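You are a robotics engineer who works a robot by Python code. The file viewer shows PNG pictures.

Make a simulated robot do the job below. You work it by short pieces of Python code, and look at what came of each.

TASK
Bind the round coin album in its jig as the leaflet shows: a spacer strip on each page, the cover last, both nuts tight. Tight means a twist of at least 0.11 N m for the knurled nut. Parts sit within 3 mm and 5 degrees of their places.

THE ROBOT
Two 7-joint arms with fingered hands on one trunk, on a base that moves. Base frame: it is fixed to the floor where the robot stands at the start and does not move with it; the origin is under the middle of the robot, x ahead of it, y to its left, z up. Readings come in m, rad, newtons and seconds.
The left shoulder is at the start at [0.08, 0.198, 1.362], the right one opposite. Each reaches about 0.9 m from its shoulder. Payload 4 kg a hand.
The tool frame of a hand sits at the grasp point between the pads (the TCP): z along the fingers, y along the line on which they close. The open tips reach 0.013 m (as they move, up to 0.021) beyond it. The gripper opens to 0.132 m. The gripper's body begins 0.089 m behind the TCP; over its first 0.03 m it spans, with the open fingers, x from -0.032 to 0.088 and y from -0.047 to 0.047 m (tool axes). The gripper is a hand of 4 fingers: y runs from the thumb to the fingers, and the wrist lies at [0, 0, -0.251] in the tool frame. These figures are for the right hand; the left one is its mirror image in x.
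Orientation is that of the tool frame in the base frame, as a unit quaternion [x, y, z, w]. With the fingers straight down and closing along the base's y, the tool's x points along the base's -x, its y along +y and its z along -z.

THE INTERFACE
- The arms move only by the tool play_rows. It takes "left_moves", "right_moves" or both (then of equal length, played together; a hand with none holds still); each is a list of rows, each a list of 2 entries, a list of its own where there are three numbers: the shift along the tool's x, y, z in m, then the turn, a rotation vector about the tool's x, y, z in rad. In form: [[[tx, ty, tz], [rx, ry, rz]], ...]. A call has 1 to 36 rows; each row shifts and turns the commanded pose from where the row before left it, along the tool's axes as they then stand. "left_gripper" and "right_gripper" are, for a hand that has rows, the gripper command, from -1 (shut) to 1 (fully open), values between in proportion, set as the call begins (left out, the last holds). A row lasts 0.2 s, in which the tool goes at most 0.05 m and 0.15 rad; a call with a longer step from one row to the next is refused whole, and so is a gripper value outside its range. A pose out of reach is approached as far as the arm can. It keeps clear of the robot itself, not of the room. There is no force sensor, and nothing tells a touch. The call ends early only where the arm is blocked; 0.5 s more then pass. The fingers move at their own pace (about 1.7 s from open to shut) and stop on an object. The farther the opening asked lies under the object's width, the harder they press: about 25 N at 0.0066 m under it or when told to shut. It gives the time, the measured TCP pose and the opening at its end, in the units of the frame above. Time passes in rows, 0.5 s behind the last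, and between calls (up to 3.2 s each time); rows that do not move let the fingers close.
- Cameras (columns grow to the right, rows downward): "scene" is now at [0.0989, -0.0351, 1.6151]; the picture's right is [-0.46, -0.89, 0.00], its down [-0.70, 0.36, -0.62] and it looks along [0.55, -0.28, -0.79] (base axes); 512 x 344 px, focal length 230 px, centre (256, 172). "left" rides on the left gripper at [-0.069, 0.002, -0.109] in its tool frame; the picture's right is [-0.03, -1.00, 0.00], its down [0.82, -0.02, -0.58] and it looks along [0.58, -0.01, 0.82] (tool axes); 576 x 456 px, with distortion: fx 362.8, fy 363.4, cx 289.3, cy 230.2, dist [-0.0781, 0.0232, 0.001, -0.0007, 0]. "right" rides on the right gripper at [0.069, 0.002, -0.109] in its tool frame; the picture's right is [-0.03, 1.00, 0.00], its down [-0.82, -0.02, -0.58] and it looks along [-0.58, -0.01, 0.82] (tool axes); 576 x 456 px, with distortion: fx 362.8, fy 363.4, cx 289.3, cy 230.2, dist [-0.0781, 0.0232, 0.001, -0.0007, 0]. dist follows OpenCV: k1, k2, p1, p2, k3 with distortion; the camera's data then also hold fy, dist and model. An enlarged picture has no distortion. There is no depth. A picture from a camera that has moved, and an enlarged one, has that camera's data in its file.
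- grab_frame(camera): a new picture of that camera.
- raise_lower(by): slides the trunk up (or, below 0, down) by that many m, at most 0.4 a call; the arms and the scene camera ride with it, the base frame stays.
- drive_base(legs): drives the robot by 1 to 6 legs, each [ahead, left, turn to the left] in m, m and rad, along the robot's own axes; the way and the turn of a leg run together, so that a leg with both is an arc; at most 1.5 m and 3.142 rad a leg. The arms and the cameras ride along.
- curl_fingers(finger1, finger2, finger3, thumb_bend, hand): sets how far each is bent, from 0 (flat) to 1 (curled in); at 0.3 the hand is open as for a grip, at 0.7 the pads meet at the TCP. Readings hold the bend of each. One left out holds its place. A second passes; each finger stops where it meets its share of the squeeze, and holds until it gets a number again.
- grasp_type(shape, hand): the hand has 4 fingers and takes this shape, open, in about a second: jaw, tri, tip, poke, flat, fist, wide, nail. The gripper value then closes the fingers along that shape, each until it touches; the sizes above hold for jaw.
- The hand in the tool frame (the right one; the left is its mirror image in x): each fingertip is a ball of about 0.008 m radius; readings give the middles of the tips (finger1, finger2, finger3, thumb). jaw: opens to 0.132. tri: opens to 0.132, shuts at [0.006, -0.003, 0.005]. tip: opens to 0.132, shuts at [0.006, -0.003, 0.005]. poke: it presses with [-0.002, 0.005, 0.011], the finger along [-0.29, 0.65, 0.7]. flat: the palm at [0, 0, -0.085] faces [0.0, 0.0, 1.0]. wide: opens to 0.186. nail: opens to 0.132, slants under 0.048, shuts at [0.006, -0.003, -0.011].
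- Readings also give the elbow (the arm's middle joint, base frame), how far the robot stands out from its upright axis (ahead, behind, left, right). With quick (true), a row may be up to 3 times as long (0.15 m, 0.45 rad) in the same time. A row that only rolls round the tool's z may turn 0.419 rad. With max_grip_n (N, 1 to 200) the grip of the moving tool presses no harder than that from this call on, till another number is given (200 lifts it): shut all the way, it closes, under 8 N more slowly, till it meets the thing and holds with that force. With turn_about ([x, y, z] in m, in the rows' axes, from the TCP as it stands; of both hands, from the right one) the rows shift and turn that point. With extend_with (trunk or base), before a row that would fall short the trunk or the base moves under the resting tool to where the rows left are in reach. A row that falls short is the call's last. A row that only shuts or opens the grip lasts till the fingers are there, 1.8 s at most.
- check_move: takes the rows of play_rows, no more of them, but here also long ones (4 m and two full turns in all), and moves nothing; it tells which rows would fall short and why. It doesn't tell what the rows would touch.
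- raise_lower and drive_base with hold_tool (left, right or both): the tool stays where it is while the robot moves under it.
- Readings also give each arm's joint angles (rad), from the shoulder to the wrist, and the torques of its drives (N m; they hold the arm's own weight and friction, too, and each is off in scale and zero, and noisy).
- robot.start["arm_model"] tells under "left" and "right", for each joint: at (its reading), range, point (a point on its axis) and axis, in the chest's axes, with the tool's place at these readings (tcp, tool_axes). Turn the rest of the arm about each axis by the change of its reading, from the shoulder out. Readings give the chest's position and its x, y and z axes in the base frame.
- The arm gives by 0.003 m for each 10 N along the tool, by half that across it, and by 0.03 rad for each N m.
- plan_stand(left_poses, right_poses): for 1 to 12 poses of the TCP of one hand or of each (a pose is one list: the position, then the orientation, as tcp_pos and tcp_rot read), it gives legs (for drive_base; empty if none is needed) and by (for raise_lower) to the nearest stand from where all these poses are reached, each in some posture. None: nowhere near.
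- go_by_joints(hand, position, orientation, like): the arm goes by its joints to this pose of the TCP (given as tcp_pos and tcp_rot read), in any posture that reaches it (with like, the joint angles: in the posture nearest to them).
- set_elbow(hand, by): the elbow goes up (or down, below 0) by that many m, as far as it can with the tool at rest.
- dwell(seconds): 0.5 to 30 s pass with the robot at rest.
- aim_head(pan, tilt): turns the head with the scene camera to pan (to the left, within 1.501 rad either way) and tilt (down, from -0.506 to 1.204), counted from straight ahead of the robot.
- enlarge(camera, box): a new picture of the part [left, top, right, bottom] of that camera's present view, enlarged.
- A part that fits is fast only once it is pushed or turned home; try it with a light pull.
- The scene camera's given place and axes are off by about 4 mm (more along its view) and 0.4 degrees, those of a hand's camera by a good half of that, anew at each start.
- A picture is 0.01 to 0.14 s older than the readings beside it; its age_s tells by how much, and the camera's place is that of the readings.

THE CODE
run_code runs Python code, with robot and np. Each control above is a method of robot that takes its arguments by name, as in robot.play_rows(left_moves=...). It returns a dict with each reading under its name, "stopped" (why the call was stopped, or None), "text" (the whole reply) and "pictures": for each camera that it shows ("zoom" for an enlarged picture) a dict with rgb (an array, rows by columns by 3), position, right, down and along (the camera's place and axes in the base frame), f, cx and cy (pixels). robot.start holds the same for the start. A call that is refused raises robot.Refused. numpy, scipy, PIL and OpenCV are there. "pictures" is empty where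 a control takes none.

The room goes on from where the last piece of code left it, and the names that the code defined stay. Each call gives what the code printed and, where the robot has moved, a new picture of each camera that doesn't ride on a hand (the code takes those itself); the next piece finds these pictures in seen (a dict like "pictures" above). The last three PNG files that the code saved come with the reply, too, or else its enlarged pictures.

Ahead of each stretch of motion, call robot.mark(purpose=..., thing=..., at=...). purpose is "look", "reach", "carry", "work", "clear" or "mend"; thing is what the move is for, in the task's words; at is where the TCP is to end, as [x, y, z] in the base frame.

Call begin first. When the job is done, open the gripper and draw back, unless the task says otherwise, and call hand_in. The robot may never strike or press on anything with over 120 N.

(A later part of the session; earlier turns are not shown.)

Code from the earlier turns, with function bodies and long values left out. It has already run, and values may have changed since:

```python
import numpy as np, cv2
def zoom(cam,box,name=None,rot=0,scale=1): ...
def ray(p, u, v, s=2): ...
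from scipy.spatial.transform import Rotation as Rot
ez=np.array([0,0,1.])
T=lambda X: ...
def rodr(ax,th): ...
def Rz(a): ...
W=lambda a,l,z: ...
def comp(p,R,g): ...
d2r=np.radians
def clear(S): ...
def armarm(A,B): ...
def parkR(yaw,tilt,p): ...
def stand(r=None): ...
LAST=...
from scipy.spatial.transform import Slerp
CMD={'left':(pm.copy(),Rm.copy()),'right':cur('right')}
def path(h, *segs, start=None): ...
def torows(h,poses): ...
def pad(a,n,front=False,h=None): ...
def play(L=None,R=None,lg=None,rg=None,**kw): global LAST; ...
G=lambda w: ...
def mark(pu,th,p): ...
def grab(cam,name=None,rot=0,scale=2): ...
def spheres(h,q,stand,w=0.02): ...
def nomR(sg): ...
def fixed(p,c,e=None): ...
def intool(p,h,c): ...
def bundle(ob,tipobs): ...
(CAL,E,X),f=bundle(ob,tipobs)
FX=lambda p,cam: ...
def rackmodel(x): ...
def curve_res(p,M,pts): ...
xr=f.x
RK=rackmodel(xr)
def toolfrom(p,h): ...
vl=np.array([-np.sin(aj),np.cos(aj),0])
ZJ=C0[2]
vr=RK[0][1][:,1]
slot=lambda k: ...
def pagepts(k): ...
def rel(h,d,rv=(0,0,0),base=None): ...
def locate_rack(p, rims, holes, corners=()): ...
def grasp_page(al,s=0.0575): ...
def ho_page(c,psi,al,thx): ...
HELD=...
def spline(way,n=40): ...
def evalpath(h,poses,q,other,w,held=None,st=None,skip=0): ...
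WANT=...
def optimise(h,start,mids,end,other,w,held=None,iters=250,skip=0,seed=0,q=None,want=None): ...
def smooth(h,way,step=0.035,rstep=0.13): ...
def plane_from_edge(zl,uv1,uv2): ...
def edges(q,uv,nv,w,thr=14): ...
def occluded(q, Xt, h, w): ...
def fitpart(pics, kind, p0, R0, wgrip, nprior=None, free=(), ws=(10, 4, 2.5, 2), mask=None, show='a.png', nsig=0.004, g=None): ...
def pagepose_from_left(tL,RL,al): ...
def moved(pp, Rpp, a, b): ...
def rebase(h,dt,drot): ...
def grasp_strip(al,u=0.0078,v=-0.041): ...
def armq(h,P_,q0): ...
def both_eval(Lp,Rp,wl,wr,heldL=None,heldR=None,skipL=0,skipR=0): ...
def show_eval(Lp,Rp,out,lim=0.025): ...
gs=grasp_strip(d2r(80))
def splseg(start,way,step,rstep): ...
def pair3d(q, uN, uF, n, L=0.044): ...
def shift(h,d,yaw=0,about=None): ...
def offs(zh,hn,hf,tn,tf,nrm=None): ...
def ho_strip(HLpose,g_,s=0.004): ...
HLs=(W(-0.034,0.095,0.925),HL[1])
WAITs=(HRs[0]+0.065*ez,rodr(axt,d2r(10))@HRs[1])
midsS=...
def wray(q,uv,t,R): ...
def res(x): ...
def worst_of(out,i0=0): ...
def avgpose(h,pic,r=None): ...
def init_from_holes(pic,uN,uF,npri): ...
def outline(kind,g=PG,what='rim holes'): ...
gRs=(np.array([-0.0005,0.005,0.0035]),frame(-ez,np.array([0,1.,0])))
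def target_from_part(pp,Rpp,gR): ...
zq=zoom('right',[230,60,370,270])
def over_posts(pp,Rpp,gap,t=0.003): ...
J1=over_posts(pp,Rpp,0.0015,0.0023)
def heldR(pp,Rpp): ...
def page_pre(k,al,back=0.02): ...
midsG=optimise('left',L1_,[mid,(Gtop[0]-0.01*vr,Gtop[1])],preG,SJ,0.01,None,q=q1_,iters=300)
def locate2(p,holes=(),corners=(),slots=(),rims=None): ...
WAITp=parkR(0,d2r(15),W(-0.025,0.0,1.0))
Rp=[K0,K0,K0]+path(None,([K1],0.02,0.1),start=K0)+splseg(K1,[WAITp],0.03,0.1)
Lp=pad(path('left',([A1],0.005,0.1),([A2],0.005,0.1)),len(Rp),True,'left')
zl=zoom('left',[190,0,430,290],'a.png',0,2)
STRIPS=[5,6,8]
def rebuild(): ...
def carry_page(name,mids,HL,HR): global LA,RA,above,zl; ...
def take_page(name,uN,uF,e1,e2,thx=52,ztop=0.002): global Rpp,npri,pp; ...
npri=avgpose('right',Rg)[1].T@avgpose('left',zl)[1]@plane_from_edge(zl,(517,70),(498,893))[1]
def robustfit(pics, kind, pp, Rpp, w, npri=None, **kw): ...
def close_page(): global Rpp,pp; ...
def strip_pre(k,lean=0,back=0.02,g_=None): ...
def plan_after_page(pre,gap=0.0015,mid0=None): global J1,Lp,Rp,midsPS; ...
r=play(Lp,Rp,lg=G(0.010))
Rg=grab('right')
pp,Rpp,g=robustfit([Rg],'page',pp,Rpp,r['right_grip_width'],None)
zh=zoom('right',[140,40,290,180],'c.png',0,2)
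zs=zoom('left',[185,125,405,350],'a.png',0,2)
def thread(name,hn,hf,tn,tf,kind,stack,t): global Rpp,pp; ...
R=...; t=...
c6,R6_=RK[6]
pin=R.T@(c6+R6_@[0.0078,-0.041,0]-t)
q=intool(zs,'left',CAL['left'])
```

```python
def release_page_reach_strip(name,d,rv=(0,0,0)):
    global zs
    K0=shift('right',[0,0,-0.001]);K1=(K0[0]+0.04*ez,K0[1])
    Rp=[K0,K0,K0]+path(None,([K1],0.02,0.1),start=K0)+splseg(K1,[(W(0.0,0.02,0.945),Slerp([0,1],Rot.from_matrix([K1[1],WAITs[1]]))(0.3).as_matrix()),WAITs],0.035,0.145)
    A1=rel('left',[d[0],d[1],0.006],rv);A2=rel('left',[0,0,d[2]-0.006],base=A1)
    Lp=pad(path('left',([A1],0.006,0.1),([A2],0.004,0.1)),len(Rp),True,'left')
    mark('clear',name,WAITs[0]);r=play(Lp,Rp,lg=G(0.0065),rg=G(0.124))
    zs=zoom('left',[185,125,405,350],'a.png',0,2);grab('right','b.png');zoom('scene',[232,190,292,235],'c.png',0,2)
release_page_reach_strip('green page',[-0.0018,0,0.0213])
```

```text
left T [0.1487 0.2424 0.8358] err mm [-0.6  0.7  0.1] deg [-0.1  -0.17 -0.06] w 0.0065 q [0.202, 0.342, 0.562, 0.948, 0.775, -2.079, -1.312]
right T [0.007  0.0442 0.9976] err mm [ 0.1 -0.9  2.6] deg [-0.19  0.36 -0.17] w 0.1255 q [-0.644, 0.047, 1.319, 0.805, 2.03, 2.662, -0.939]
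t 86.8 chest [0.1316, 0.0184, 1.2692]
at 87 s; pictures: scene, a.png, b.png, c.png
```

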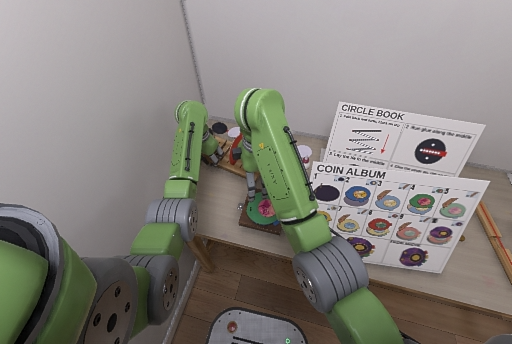

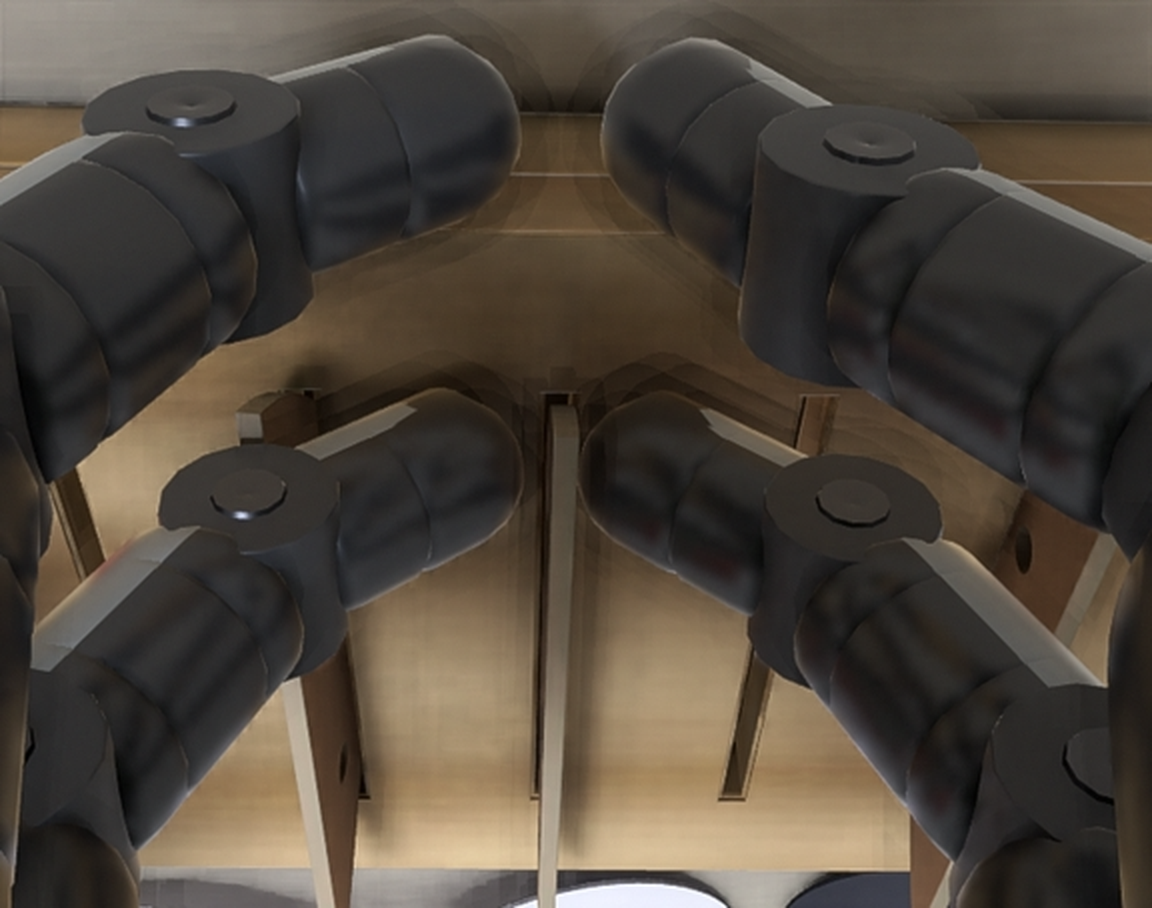

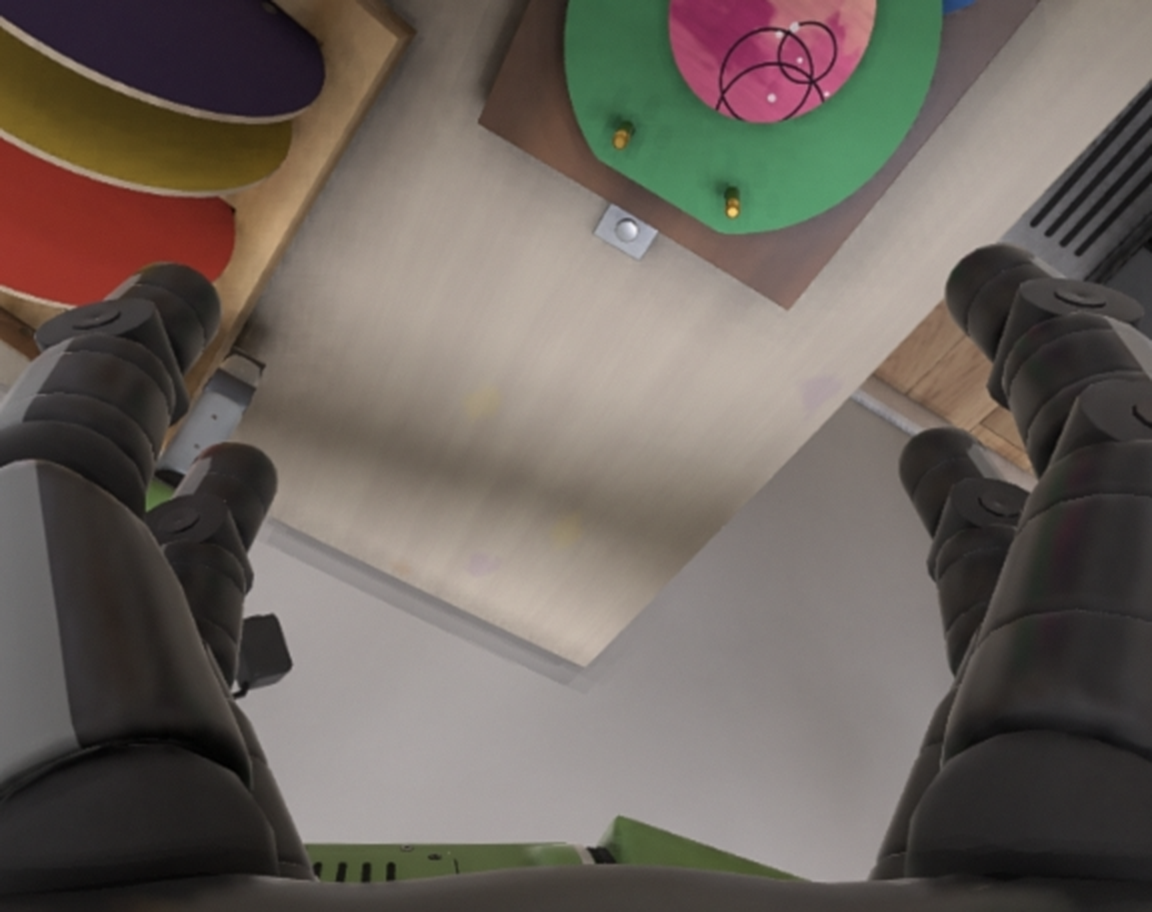

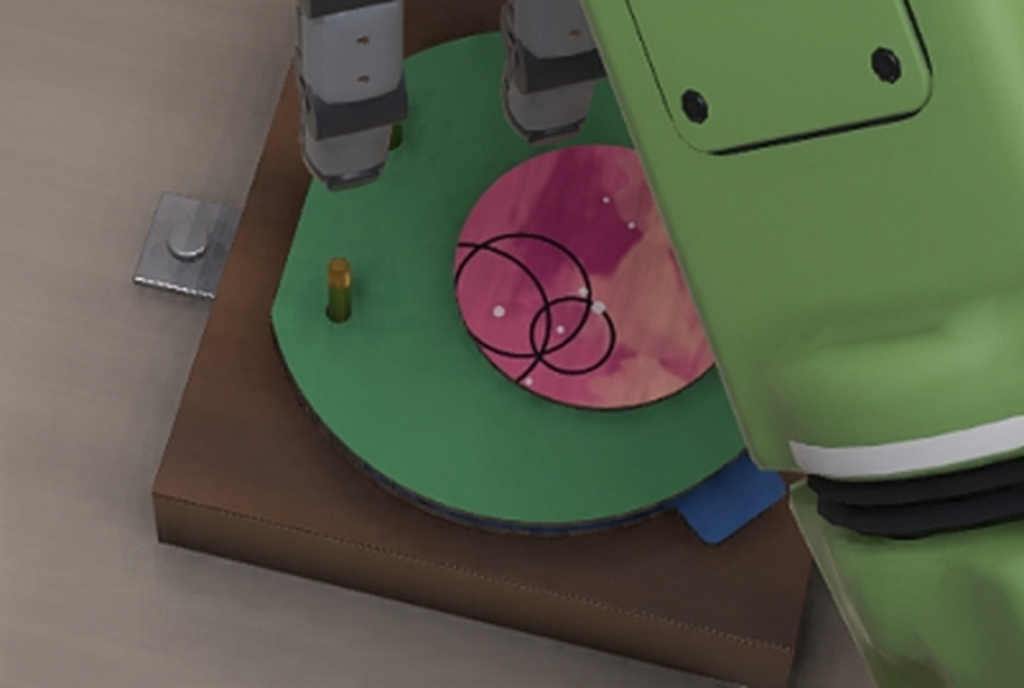

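```python
def pick_strip(k):
    global zs,upS
    mark('reach','spacer strip',CMD['left'][0])
    r=play([CMD['left']],lg=-1);print(r['left_fingertips'])
    STRIPS.remove(k);rebuild()
    upS=(CMD['left'][0]+0.035*ez,CMD['left'][1]);mark('carry','spacer strip',upS[0])
    r=play(path('left',([upS],0.009,0.1)));zs=zoom('left',[185,125,405,370],'a.png',0,2)
pick_strip(6)
SW=spheres('right',LAST['right_joint angles'],stand(),0.05)
mS=optimise('left',CMD['left'],list(midsS),HLs,SW,0.002,HELD['strip'],iters=300,want=dict(WANT,hpages=0.02,pages=0.02,arms=0.022));print([T(m[0]) for m in mS])
```

```text
left T [0.1491 0.2413 0.8335] err mm [-0.6 -0.5 -2.2] deg [-0.08 -0.06  0.04] w 0.0 q [0.202, 0.342, 0.56, 0.948, 0.773, -2.077, -1.312]
t 87.7 chest [0.1321, 0.0183, 1.2691]
[[-0.0177, 0.0062, 0.0041], [0.0176, 0.0065, 0.0036], [0.0183, -0.0056, 0.0038], [-0.018, -0.0035, 0.0038]]
left T [0.1496 0.2418 0.871 ] err mm [ 0.1 -0.2  0.3] deg [ 0.01 -0.2  -0.05] w 0.0 q [0.201, 0.332, 0.649, 0.946, 0.845, -2.196, -1.236]
t 89.0 chest [0.1318, 0.0181, 1.2691]
299 cost 0.0077 rows 12.8 {'pages': 0.036, 'hrack': 0.045, 'arms': 0.026, 'col': 0.018}
[array([0.1094, 0.2265, 0.9825]), array([-0.0013,  0.1938,  0.9817])]
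at 89 s; pictures: scene, a.png
```

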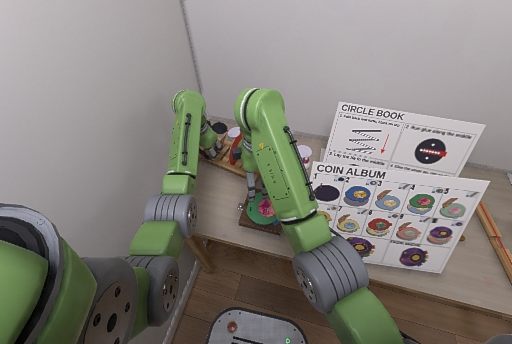

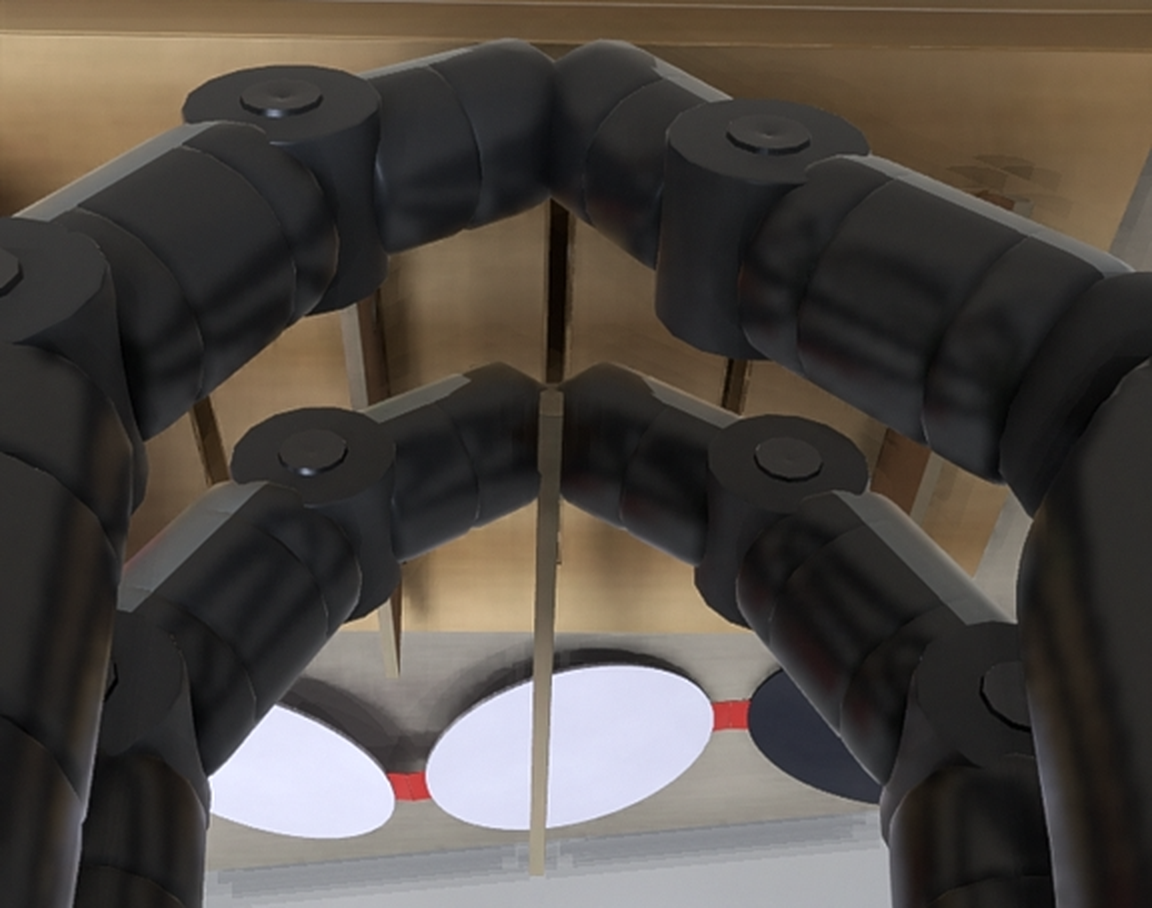

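```python
def carry_strip(mids):
    global zs,RA,zq
    Lp=smooth('left',mids+[HLs],0.032,0.125);Rp=[CMD['right']]*len(Lp)
    if worst_of(both_eval(Lp,Rp,0.002,0.04,HELD['strip'],None))<0.009:return False
    mark('carry','spacer strip',HLs[0]);r=play(Lp,Rp,rg=G(0.040))
    zs=zoom('left',[185,125,405,370],'a.png',0,2);RA=grab('right','b.png');zq=zoom('right',[265,15,375,215]);return True
carry_strip(mS)
```

```text
{'Lpages': 0.035, 'Larms': 0.025, 'Lcol': 0.018, 'Rq6': 0.031}
left T [-0.0354  0.0931  0.9258] err mm [-2.  -1.4  0.8] deg [-0.11 -0.    0.03] w 0.0 q [-0.798, -0.602, 0.14, 2.056, -1.201, -1.299, -1.229]
right T [0.007  0.0438 0.9951] err mm [-0.  -1.3  0.1] deg [-0.19  0.18  0.07] w 0.0388 q [-0.642, 0.049, 1.389, 0.721, 2.056, 2.634, -0.922]
t 92.5 chest [0.1308, 0.0178, 1.2606]
at 92 s; pictures: scene, a.png, b.png
```

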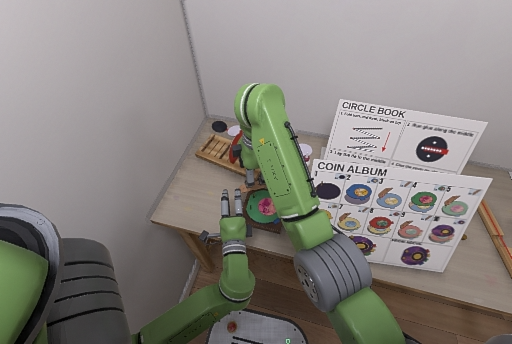

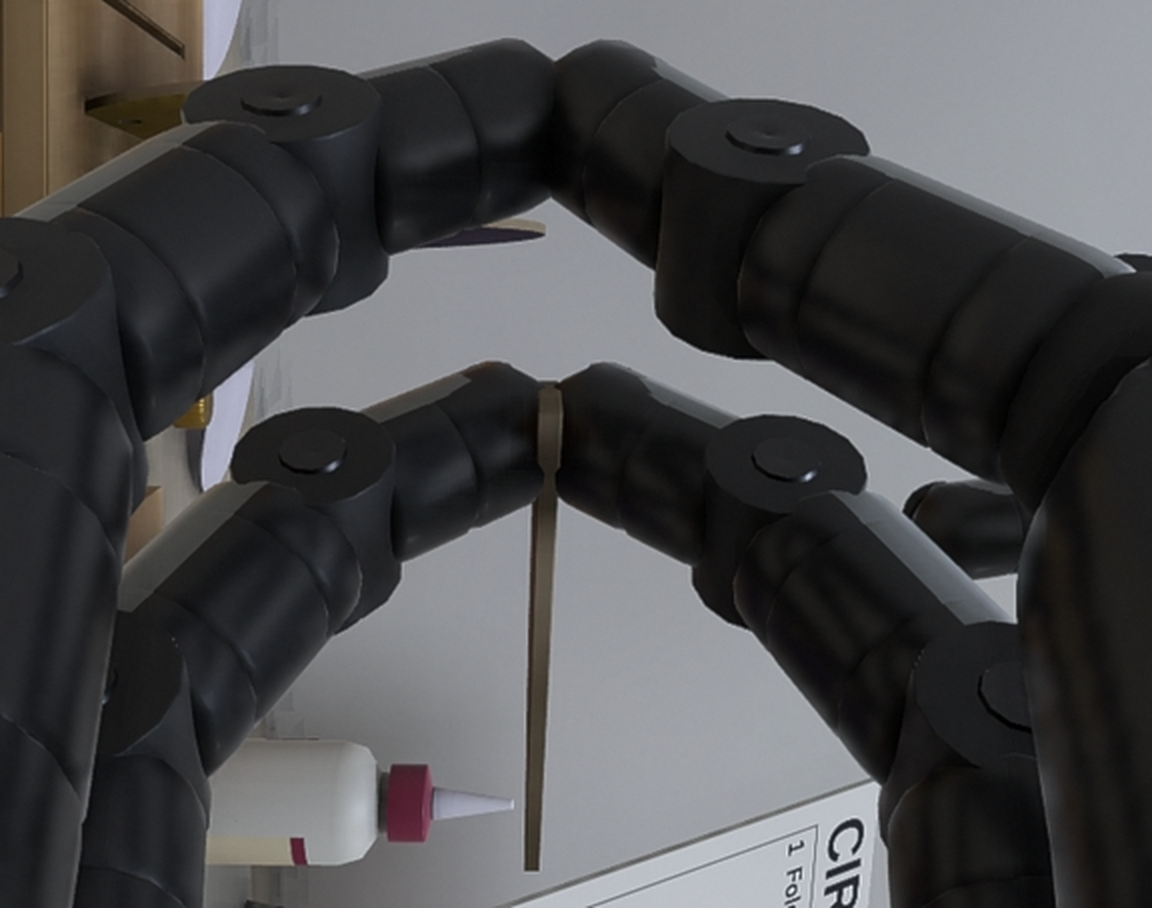

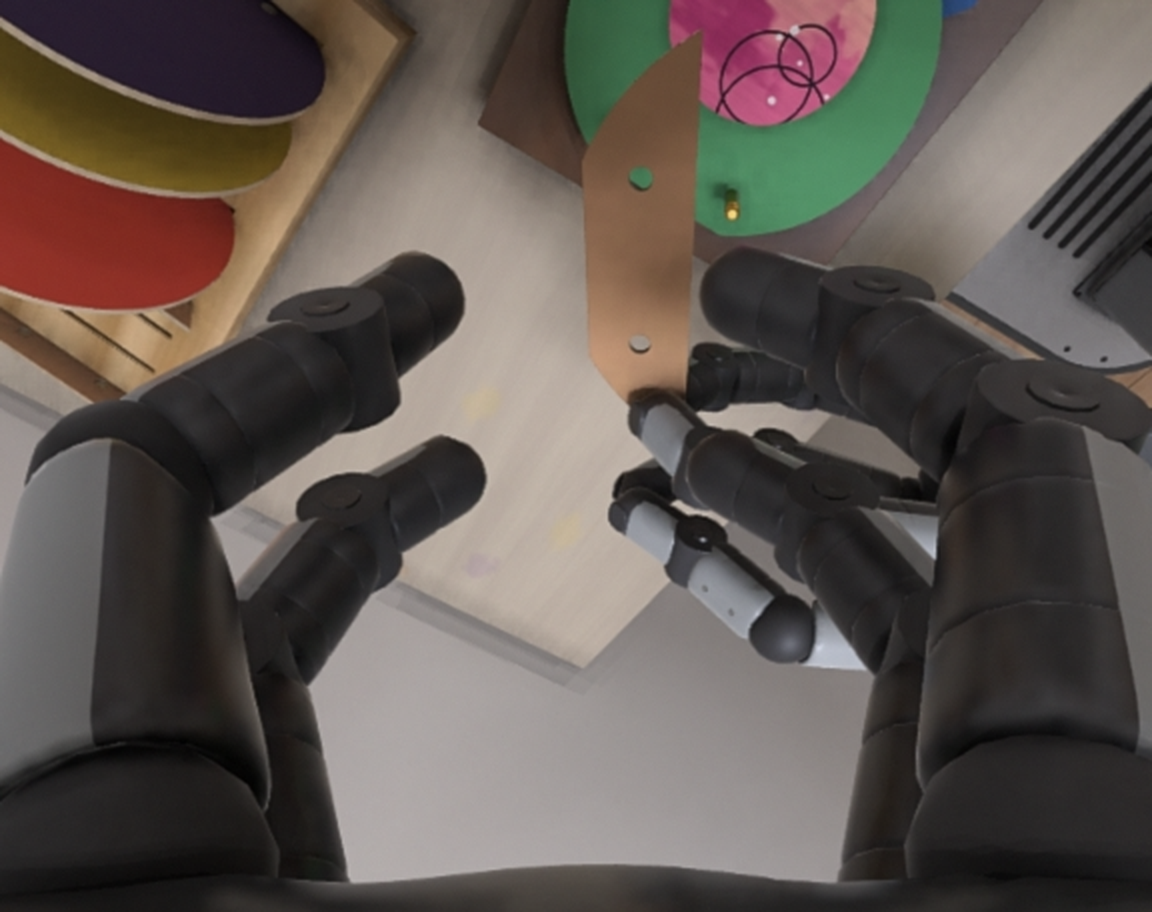

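```python
def lagfix(pic,expect=0.0015):
    e=(avgpose('right',pic)[0]-CMD['right'][0])[2];return float(np.clip(expect-e,-0.002,0.002))*0.7
def take_strip(uN,uF,e1,e2):
    global pp,Rpp,npri,zq,zs,nW
    o,n=plane_from_edge(zs,e1,e2);tL,RL=avgpose('left',zs);tR,RR=avgpose('right',RA);nW=RL@n;npri=RR.T@nW
    p0,R0p=init_from_holes(RA,uN,uF,npri);mk=lambda P:P[:,1]>-0.028
    pp,Rpp,g=fitpart([RA,zq],'strip',p0,R0p,0.04,npri,ws=(4,2.5,2),mask=mk,show=None)
    pw=tR+RR@pp;ball=(RR@Rpp).T@(tL+RL@[0.018,0,0.005]-pw);print(pp,'ball',ball)
    if abs(ball[2]+0.0012)>0.003:return False
    s=float(np.clip(ball[1]+0.043,0.001,0.006))
    s0=CMD['right'];B2=target_from_part(pp,Rpp,(np.array([-0.0005,s,0.0035]),gRs[1]));Bn=B2;B2=(B2[0]-lagfix(RA)*ez,B2[1]);B1=rel('right',[0,0,-0.022],base=B2)
    mark('reach','spacer strip',B2[0]);r=play(None,path('right',([B1],0.018,0.08),([B2],0.0075,0.1)))
    Rg=grab('right');zq=zoom('right',[230,60,370,270]);zs=zoom('left',[185,125,405,370],'a.png',0,2)
    pp,Rpp=moved(pp,Rpp,s0,Bn);npri=avgpose('right',Rg)[1].T@nW
    pp,Rpp,g=robustfit([Rg,zq],'strip',pp,Rpp,0.04,npri,mask=mk);print(pp,Rpp[:,2])
    if abs(pp[2]-0.0035)>0.0015 or abs(pp[1])>0.002:return False
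    return close_strip()
def close_strip():
    global zq,zs,Rg
    r=play(None,[CMD['right']],rg=-1,max_grip_n=6);print(r['right_fingertips'])
    Rg=grab('right');zq=zoom('right',[230,60,370,270],'b.png',0,2);zs=zoom('left',[185,125,405,370],'a.png',0,2);return True
take_strip((639,344),(640,178),(551,400),(533,868))
```

```text
fit n [100, 98] med res 0.64 inliers 0.85 {}
[-0.0003  0.0149  0.0682] ball [ 0.0064 -0.0426  0.0011]
right T [0.0032 0.0446 0.9296] err mm [-0.5 -0.5  1.8] deg [ 0.04 -0.14 -0.35] w 0.0388 q [-0.653, 0.124, 1.178, 0.684, 2.11, 2.557, -0.859]
t 94.1 chest [0.1315, 0.0176, 1.267]
fit n [102, 94] med res 0.61 inliers 0.78 {}
[0.0004 0.0001 0.0036] [ 0.0015 -0.0074 -1.    ]
right T [0.0032 0.0445 0.9298] err mm [-0.5 -0.6  2. ] deg [ 0.04 -0.14 -0.35] w 0.0218 q [-0.653, 0.124, 1.178, 0.684, 2.11, 2.557, -0.859]
t 95.5 chest [0.1313, 0.0175, 1.267]
[[0.0169, 0.0211, 0.0055], [-0.0176, 0.0198, 0.0054], [-0.0174, -0.0194, 0.005], [0.0179, -0.018, 0.0048]]
at 96 s; pictures: scene, b.png, a.png
```

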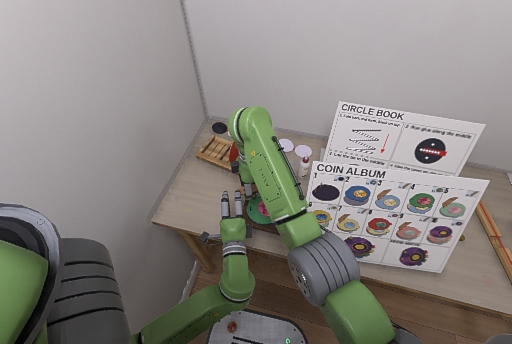

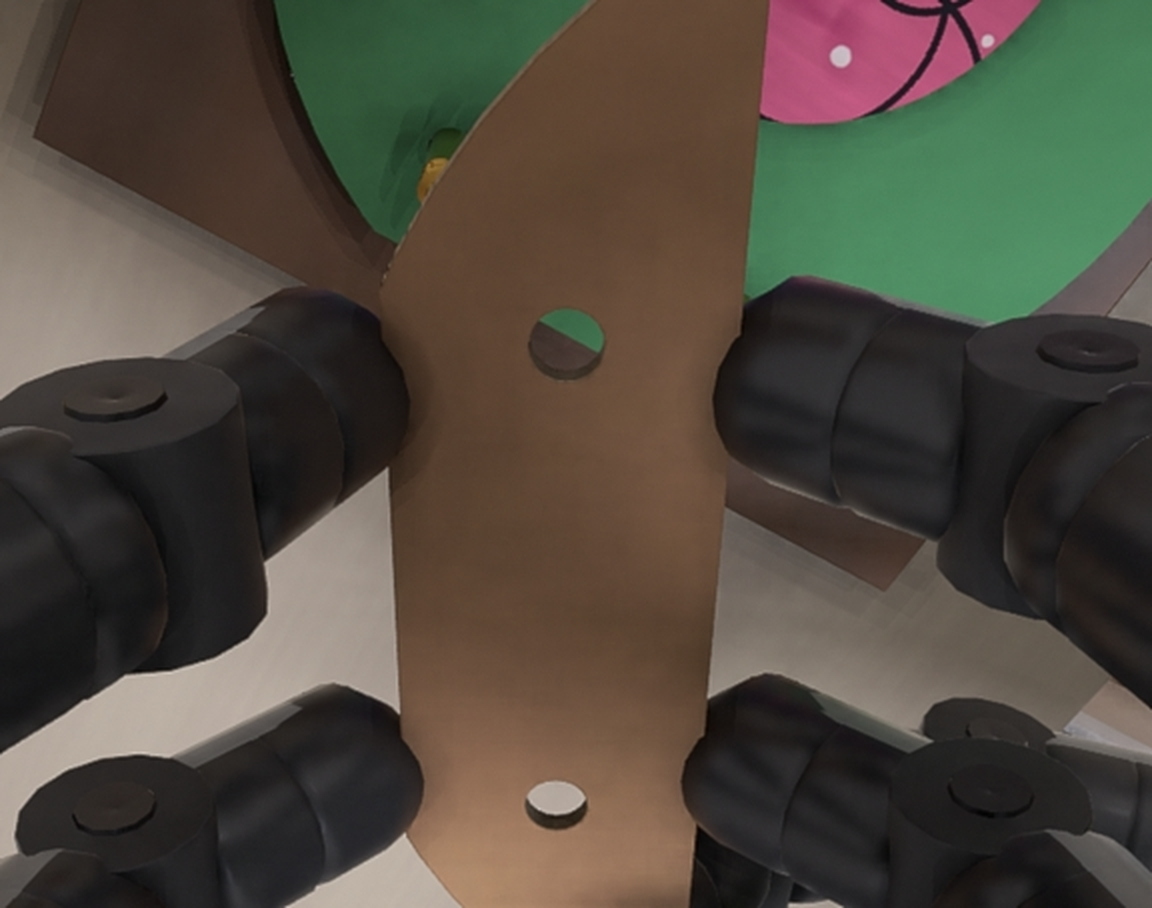

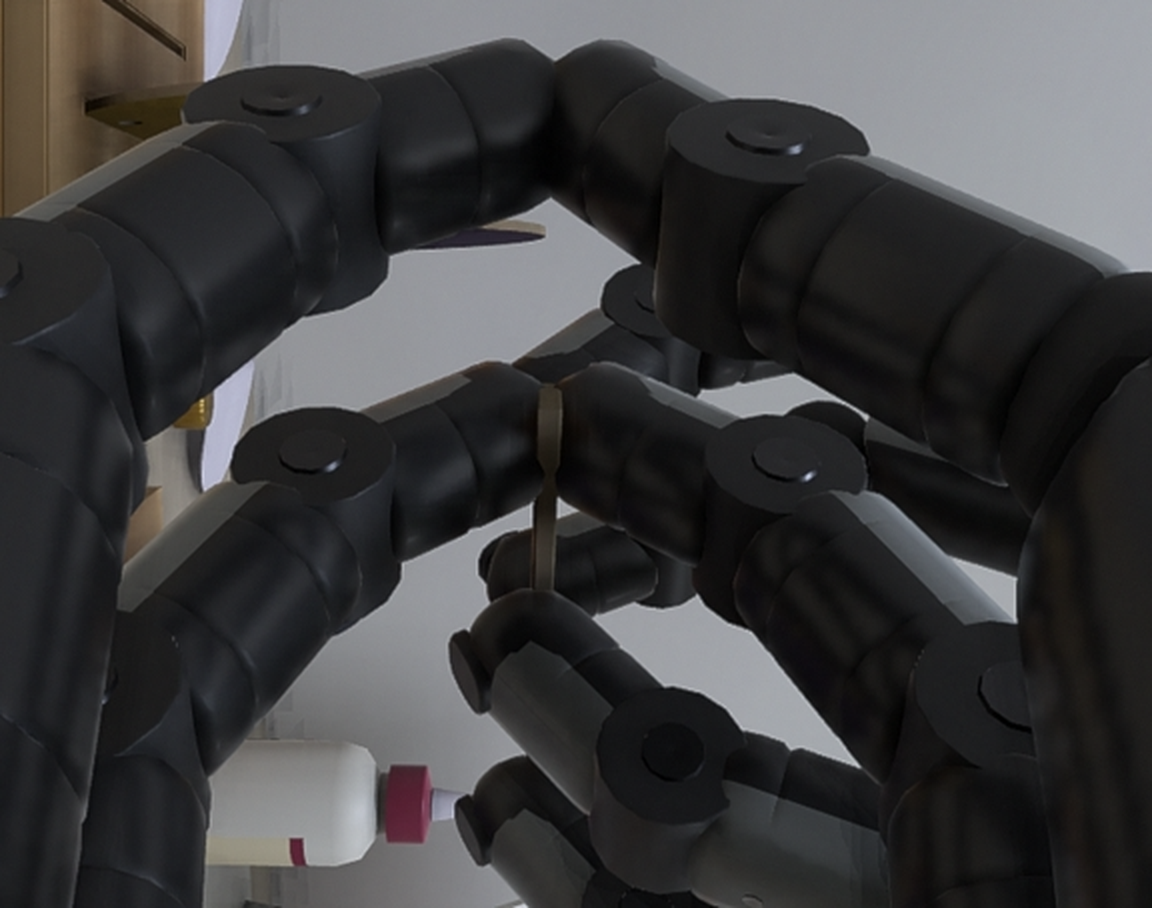

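```python
def refit_strip(uN,uF):
    global pp,Rpp
    p0,R0p=init_from_holes(zq,uN,uF,npri)
    pp,Rpp,g=fitpart([Rg,zq],'strip',p0,R0p,LAST['right_grip_width'],npri,ws=(3,2.5,2),mask=lambda P:P[:,1]>-0.028,show=None);print(pp,Rpp[:,2])
refit_strip((556,804),(566,343))
def plan_after_strip(way,gap=0.0012):
    global J1,Lp,Rp
    J1=over_posts(pp,Rpp,gap,0.0023)
    L0_=rel('left',[0,0,-0.028]);L1_=(W(-0.09,0.16,0.945),Rz(d2r(14))@CMD['left'][1])
    La=[CMD['left']]*2+path('left',([L0_],0.012,0.1));Lp=La+splseg(L0_,[L1_]+way,0.03,0.125)
    Jup=(J1[0]+0.025*ez,J1[1])
    Rb=splseg(CMD['right'],[((CMD['right'][0]+Jup[0])/2+0.008*ez,Slerp([0,1],Rot.from_matrix([CMD['right'][1],J1[1]]))(0.6).as_matrix()),Jup],0.018,0.13)+path(None,([J1],0.007,0.1),start=Jup)
    Rp=[CMD['right']]*7+Rb;n=max(len(Lp),len(Rp));Lp=pad(Lp,n);Rp=pad(Rp,n)
    out=both_eval(Lp,Rp,0.010,0.021,None,heldR(pp,Rpp));worst_of(out,5);print(out[-1][2],{k:round(v,3) for k,v in out[-1][0].items()})
    print(n,robot.check_move(left_moves=torows('left',Lp),right_moves=torows('right',Rp))['text'].split('\n')[0][:200])
preY=page_pre(1,62,0.028)
WAITL=(W(0.115,0.195,0.995),page_pre(3,60)[1])
plan_after_strip([midsG[0],WAITL])
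qY=armq('left',preY,[0.0,-0.2,1.3,0.85,0.7,-1.7,-1.3]);
for P_ in (WAITp,parkR(0,d2r(15),W(-0.045,-0.02,1.0))):
    qW=armq('right',P_,[-0.72,-0.29,1.63,0.85,1.85,2.63,-1.99]);S=spheres('right',qW,stand(),0.04)
    print(qW,clear(S)['leaf'],[armarm(spheres('left',armq('left',page_pre(k,62,b),qY),stand(),0.01),S) for k in(1,0) for b in (0.028,0)])
```

```text
fit n [78, 71] med res 0.97 inliers 0.72 {}
[0.0005 0.0017 0.0034] [ 0.0008 -0.0061 -1.    ]
{'Larms': 0.022, 'Lcol': 0.025, 'Rjig': 0.009, 'Rhjig': 0.002}
[ 0.2397  0.0032  0.9329  1.3911  1.2046 -2.3829 -0.9885] {'leaf': 0.268, 'wall': 0.075, 'table': 0.173, 'jig': 0.188, 'coin': 0.222, 'bottle': 0.273, 'pages': 0.082, 'rack': 0.14, 'arms': 0.084, 'col': 0.051, 'sing': np.float64(0.191), 'q6': np.float64(0.072)}
22 every row is in reach
[-0.7195 -0.2943  1.6044  0.868   1.8675  2.6167 -1.9789] 0.069 [0.049, 0.045, 0.02, 0.015]
[-0.718  -0.4402  1.6578  0.9865  1.8105  2.6815 -2.0408] 0.061 [0.067, 0.062, 0.04, 0.037]
at 96 s; pictures: scene
```

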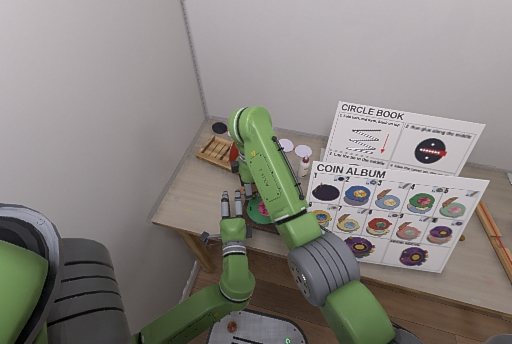

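```python
mark('carry','spacer strip',J1[0])
r=play(Lp,Rp,lg=G(0.010))
Rg=grab('right','b.png');zh=zoom('right',[235,125,355,260],'c.png',0,2)
```

```text
left T [0.115  0.1959 0.9949] err mm [ 0.3  0.9 -0.1] deg [-0.04  0.23  0.25] w 0.011 q [0.236, -0.009, 0.969, 1.36, 1.194, -2.37, -0.995]
right T [-0.003   0.0425  0.8631] err mm [-2.   0.9  3.2] deg [ 0.15  0.19 -0.27] w 0.0216 q [-0.649, 0.065, 1.171, 0.567, 2.335, 2.258, -1.712]
t 101.2 chest [0.1311, 0.0178, 1.2668]
at 101 s; pictures: scene, b.png, c.png
```

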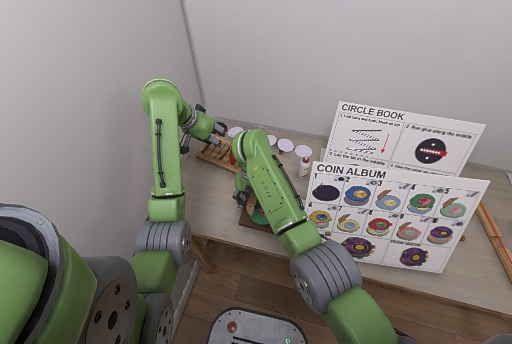

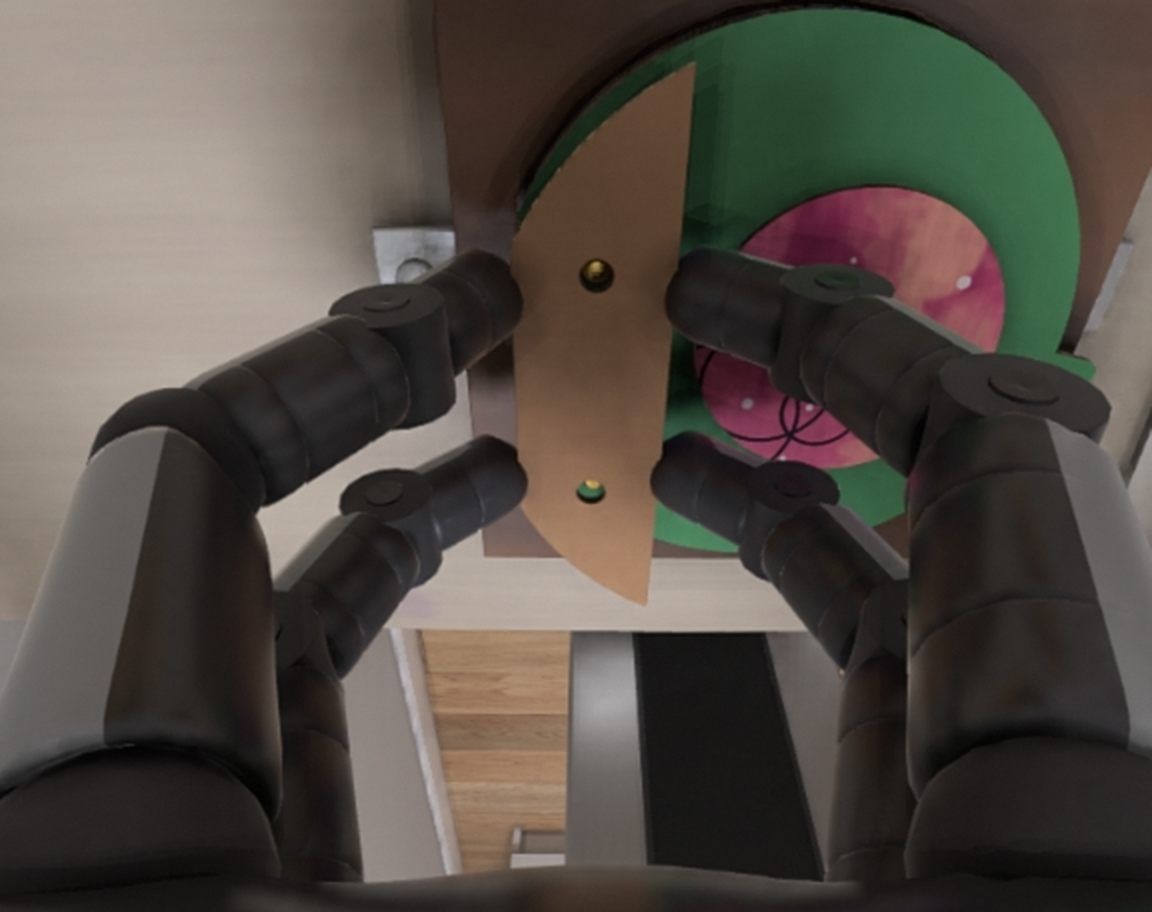

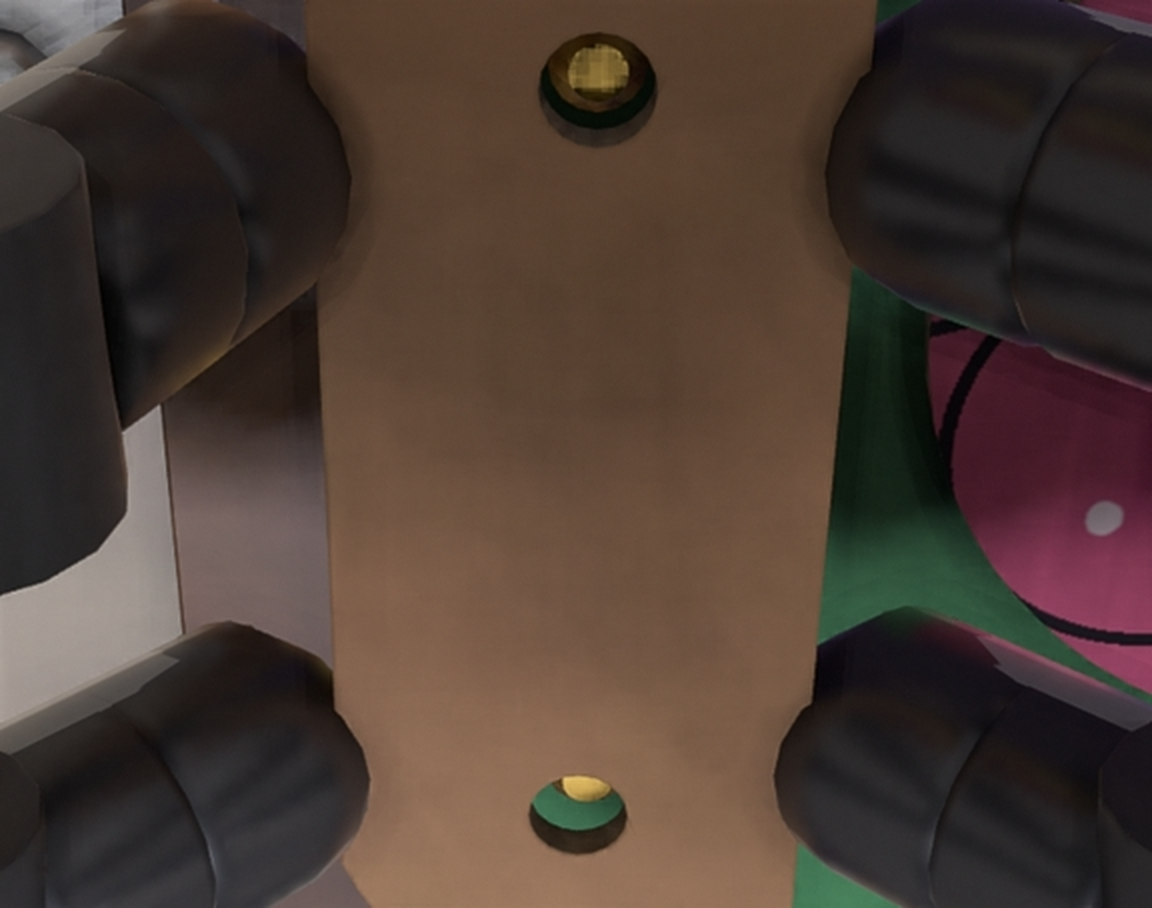

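```python
thread('spacer strip',(578,814),(598,89),(586,782),(599,71),'strip',0.0082,0.0023)
```

```text
holes [-0.0212  0.0009  0.0027] [0.0227 0.0025 0.0026] 
offset mm [-0.7051 -0.3119 -3.8345] [-0.5732  0.0667 -3.8345] yaw deg 0.52
gap 0.0015
down 0.0113
right T [-0.0015  0.0418  0.8518] err mm [-0.2 -0.   3.2] deg [ 0.05  0.32 -0.45] w 0.0216 q [-0.649, 0.066, 1.141, 0.576, 2.354, 2.227, -1.702]
t 102.4 chest [0.1313, 0.0178, 1.2668]
fit n [100] med res 0.64 inliers 0.91 {}
[0.0009 0.0014 0.0025] [-0.003  -0.041  -0.9992]
at 102 s; pictures: scene, b.png, c.png
```

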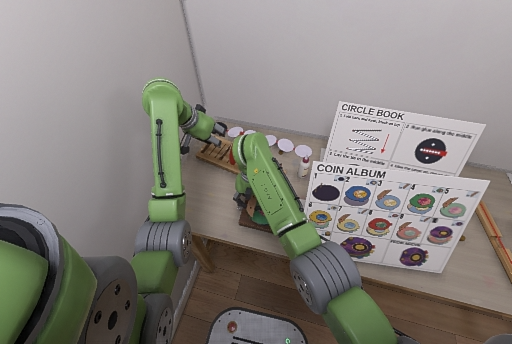

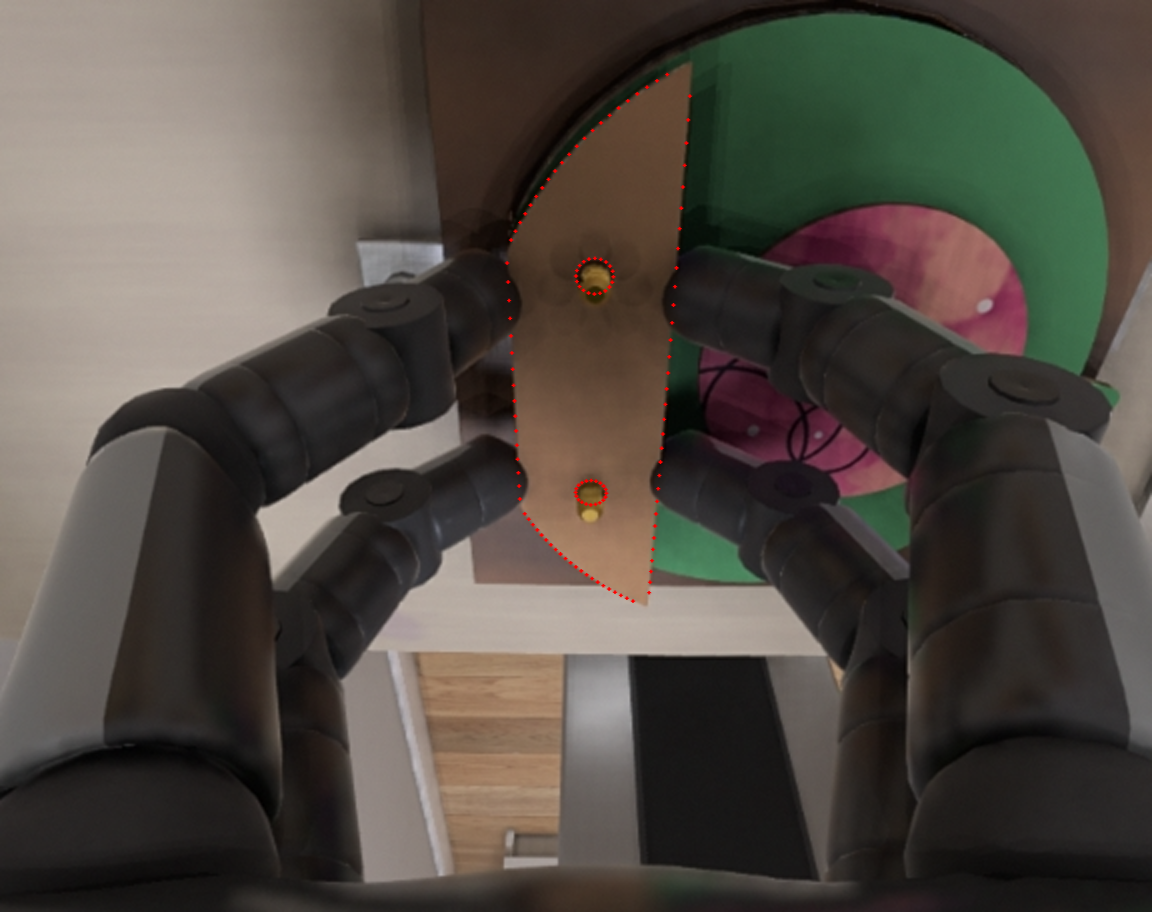

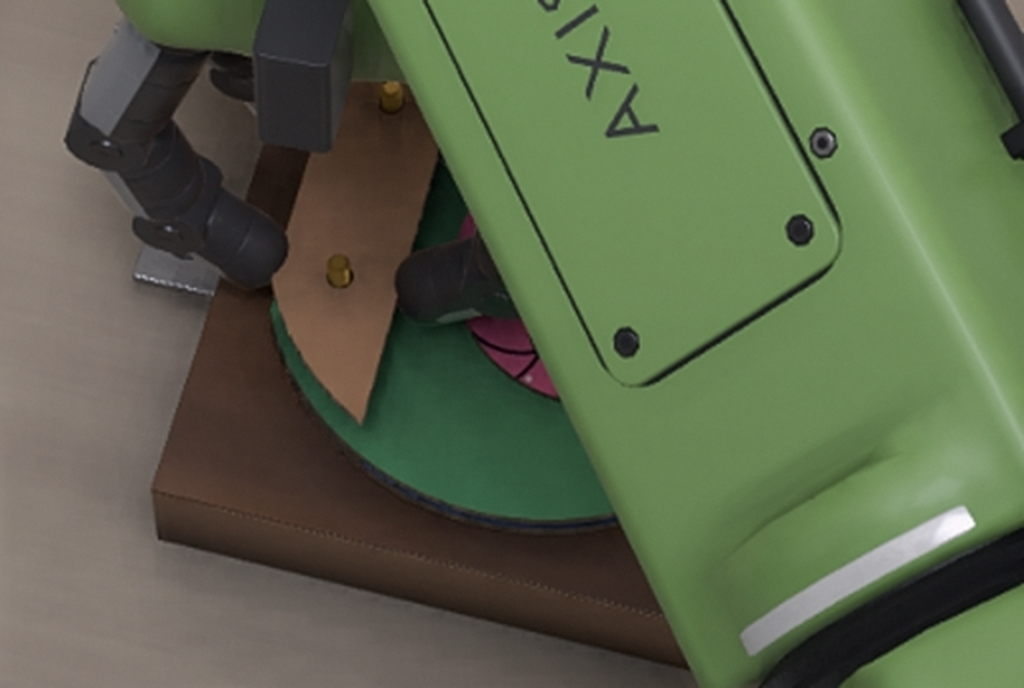

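```python
WAITp=parkR(0,d2r(15),W(-0.035,-0.012,1.0))
def release_strip_then(pre,via=None,dz=0.002,delay=6):
    global zl
    K0=shift('right',[0,0,-dz]);K1=(K0[0]+0.035*ez,K0[1])
    Rp=[K0,K0,K0]+path(None,([K1],0.02,0.1),start=K0)+splseg(K1,[WAITp],0.03,0.1)
    top=rel('left',[0,0,-0.025],base=pre)
    Lp=[CMD['left']]*delay+splseg(CMD['left'],(via or [])+[top,pre],0.02,0.1);n=max(len(Lp),len(Rp));Lp=pad(Lp,n);Rp=pad(Rp,n)
    out=both_eval(Lp,Rp,0.01,0.04);worst_of(out,4)
    if min(min(a.values()) for a,_,_,_ in out)<0.009:print('not run');return
    mark('clear','spacer strip',WAITp[0]);r=play(Lp,Rp,rg=G(0.040))
    zl=zoom('left',[190,0,430,280],'a.png',0,2);zoom('right',[150,0,400,200],'b.png',0,2);zoom('scene',[232,190,292,235],'c.png',0,2)
release_strip_then(preY,dz=0.0025)
```

```text
{'Lpages': 0.018, 'Rjig': 0.027, 'Rq6': 0.034}
left T [0.1439 0.1088 0.9421] err mm [ 0.6 -0.7 -0.8] deg [0.07 0.15 0.14] w 0.011 q [0.012, 0.037, 0.841, 1.328, 0.942, -2.168, -0.99]
right T [-0.0351 -0.0127  1.0021] err mm [-0.3 -0.6  2.1] deg [-0.02  0.09 -0.16] w 0.0381 q [-0.71, -0.37, 1.684, 0.89, 1.819, 2.674, -2.035]
t 105.3 chest [0.1323, 0.0171, 1.2593]
at 105 s; pictures: scene, a.png, b.png, c.png
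```

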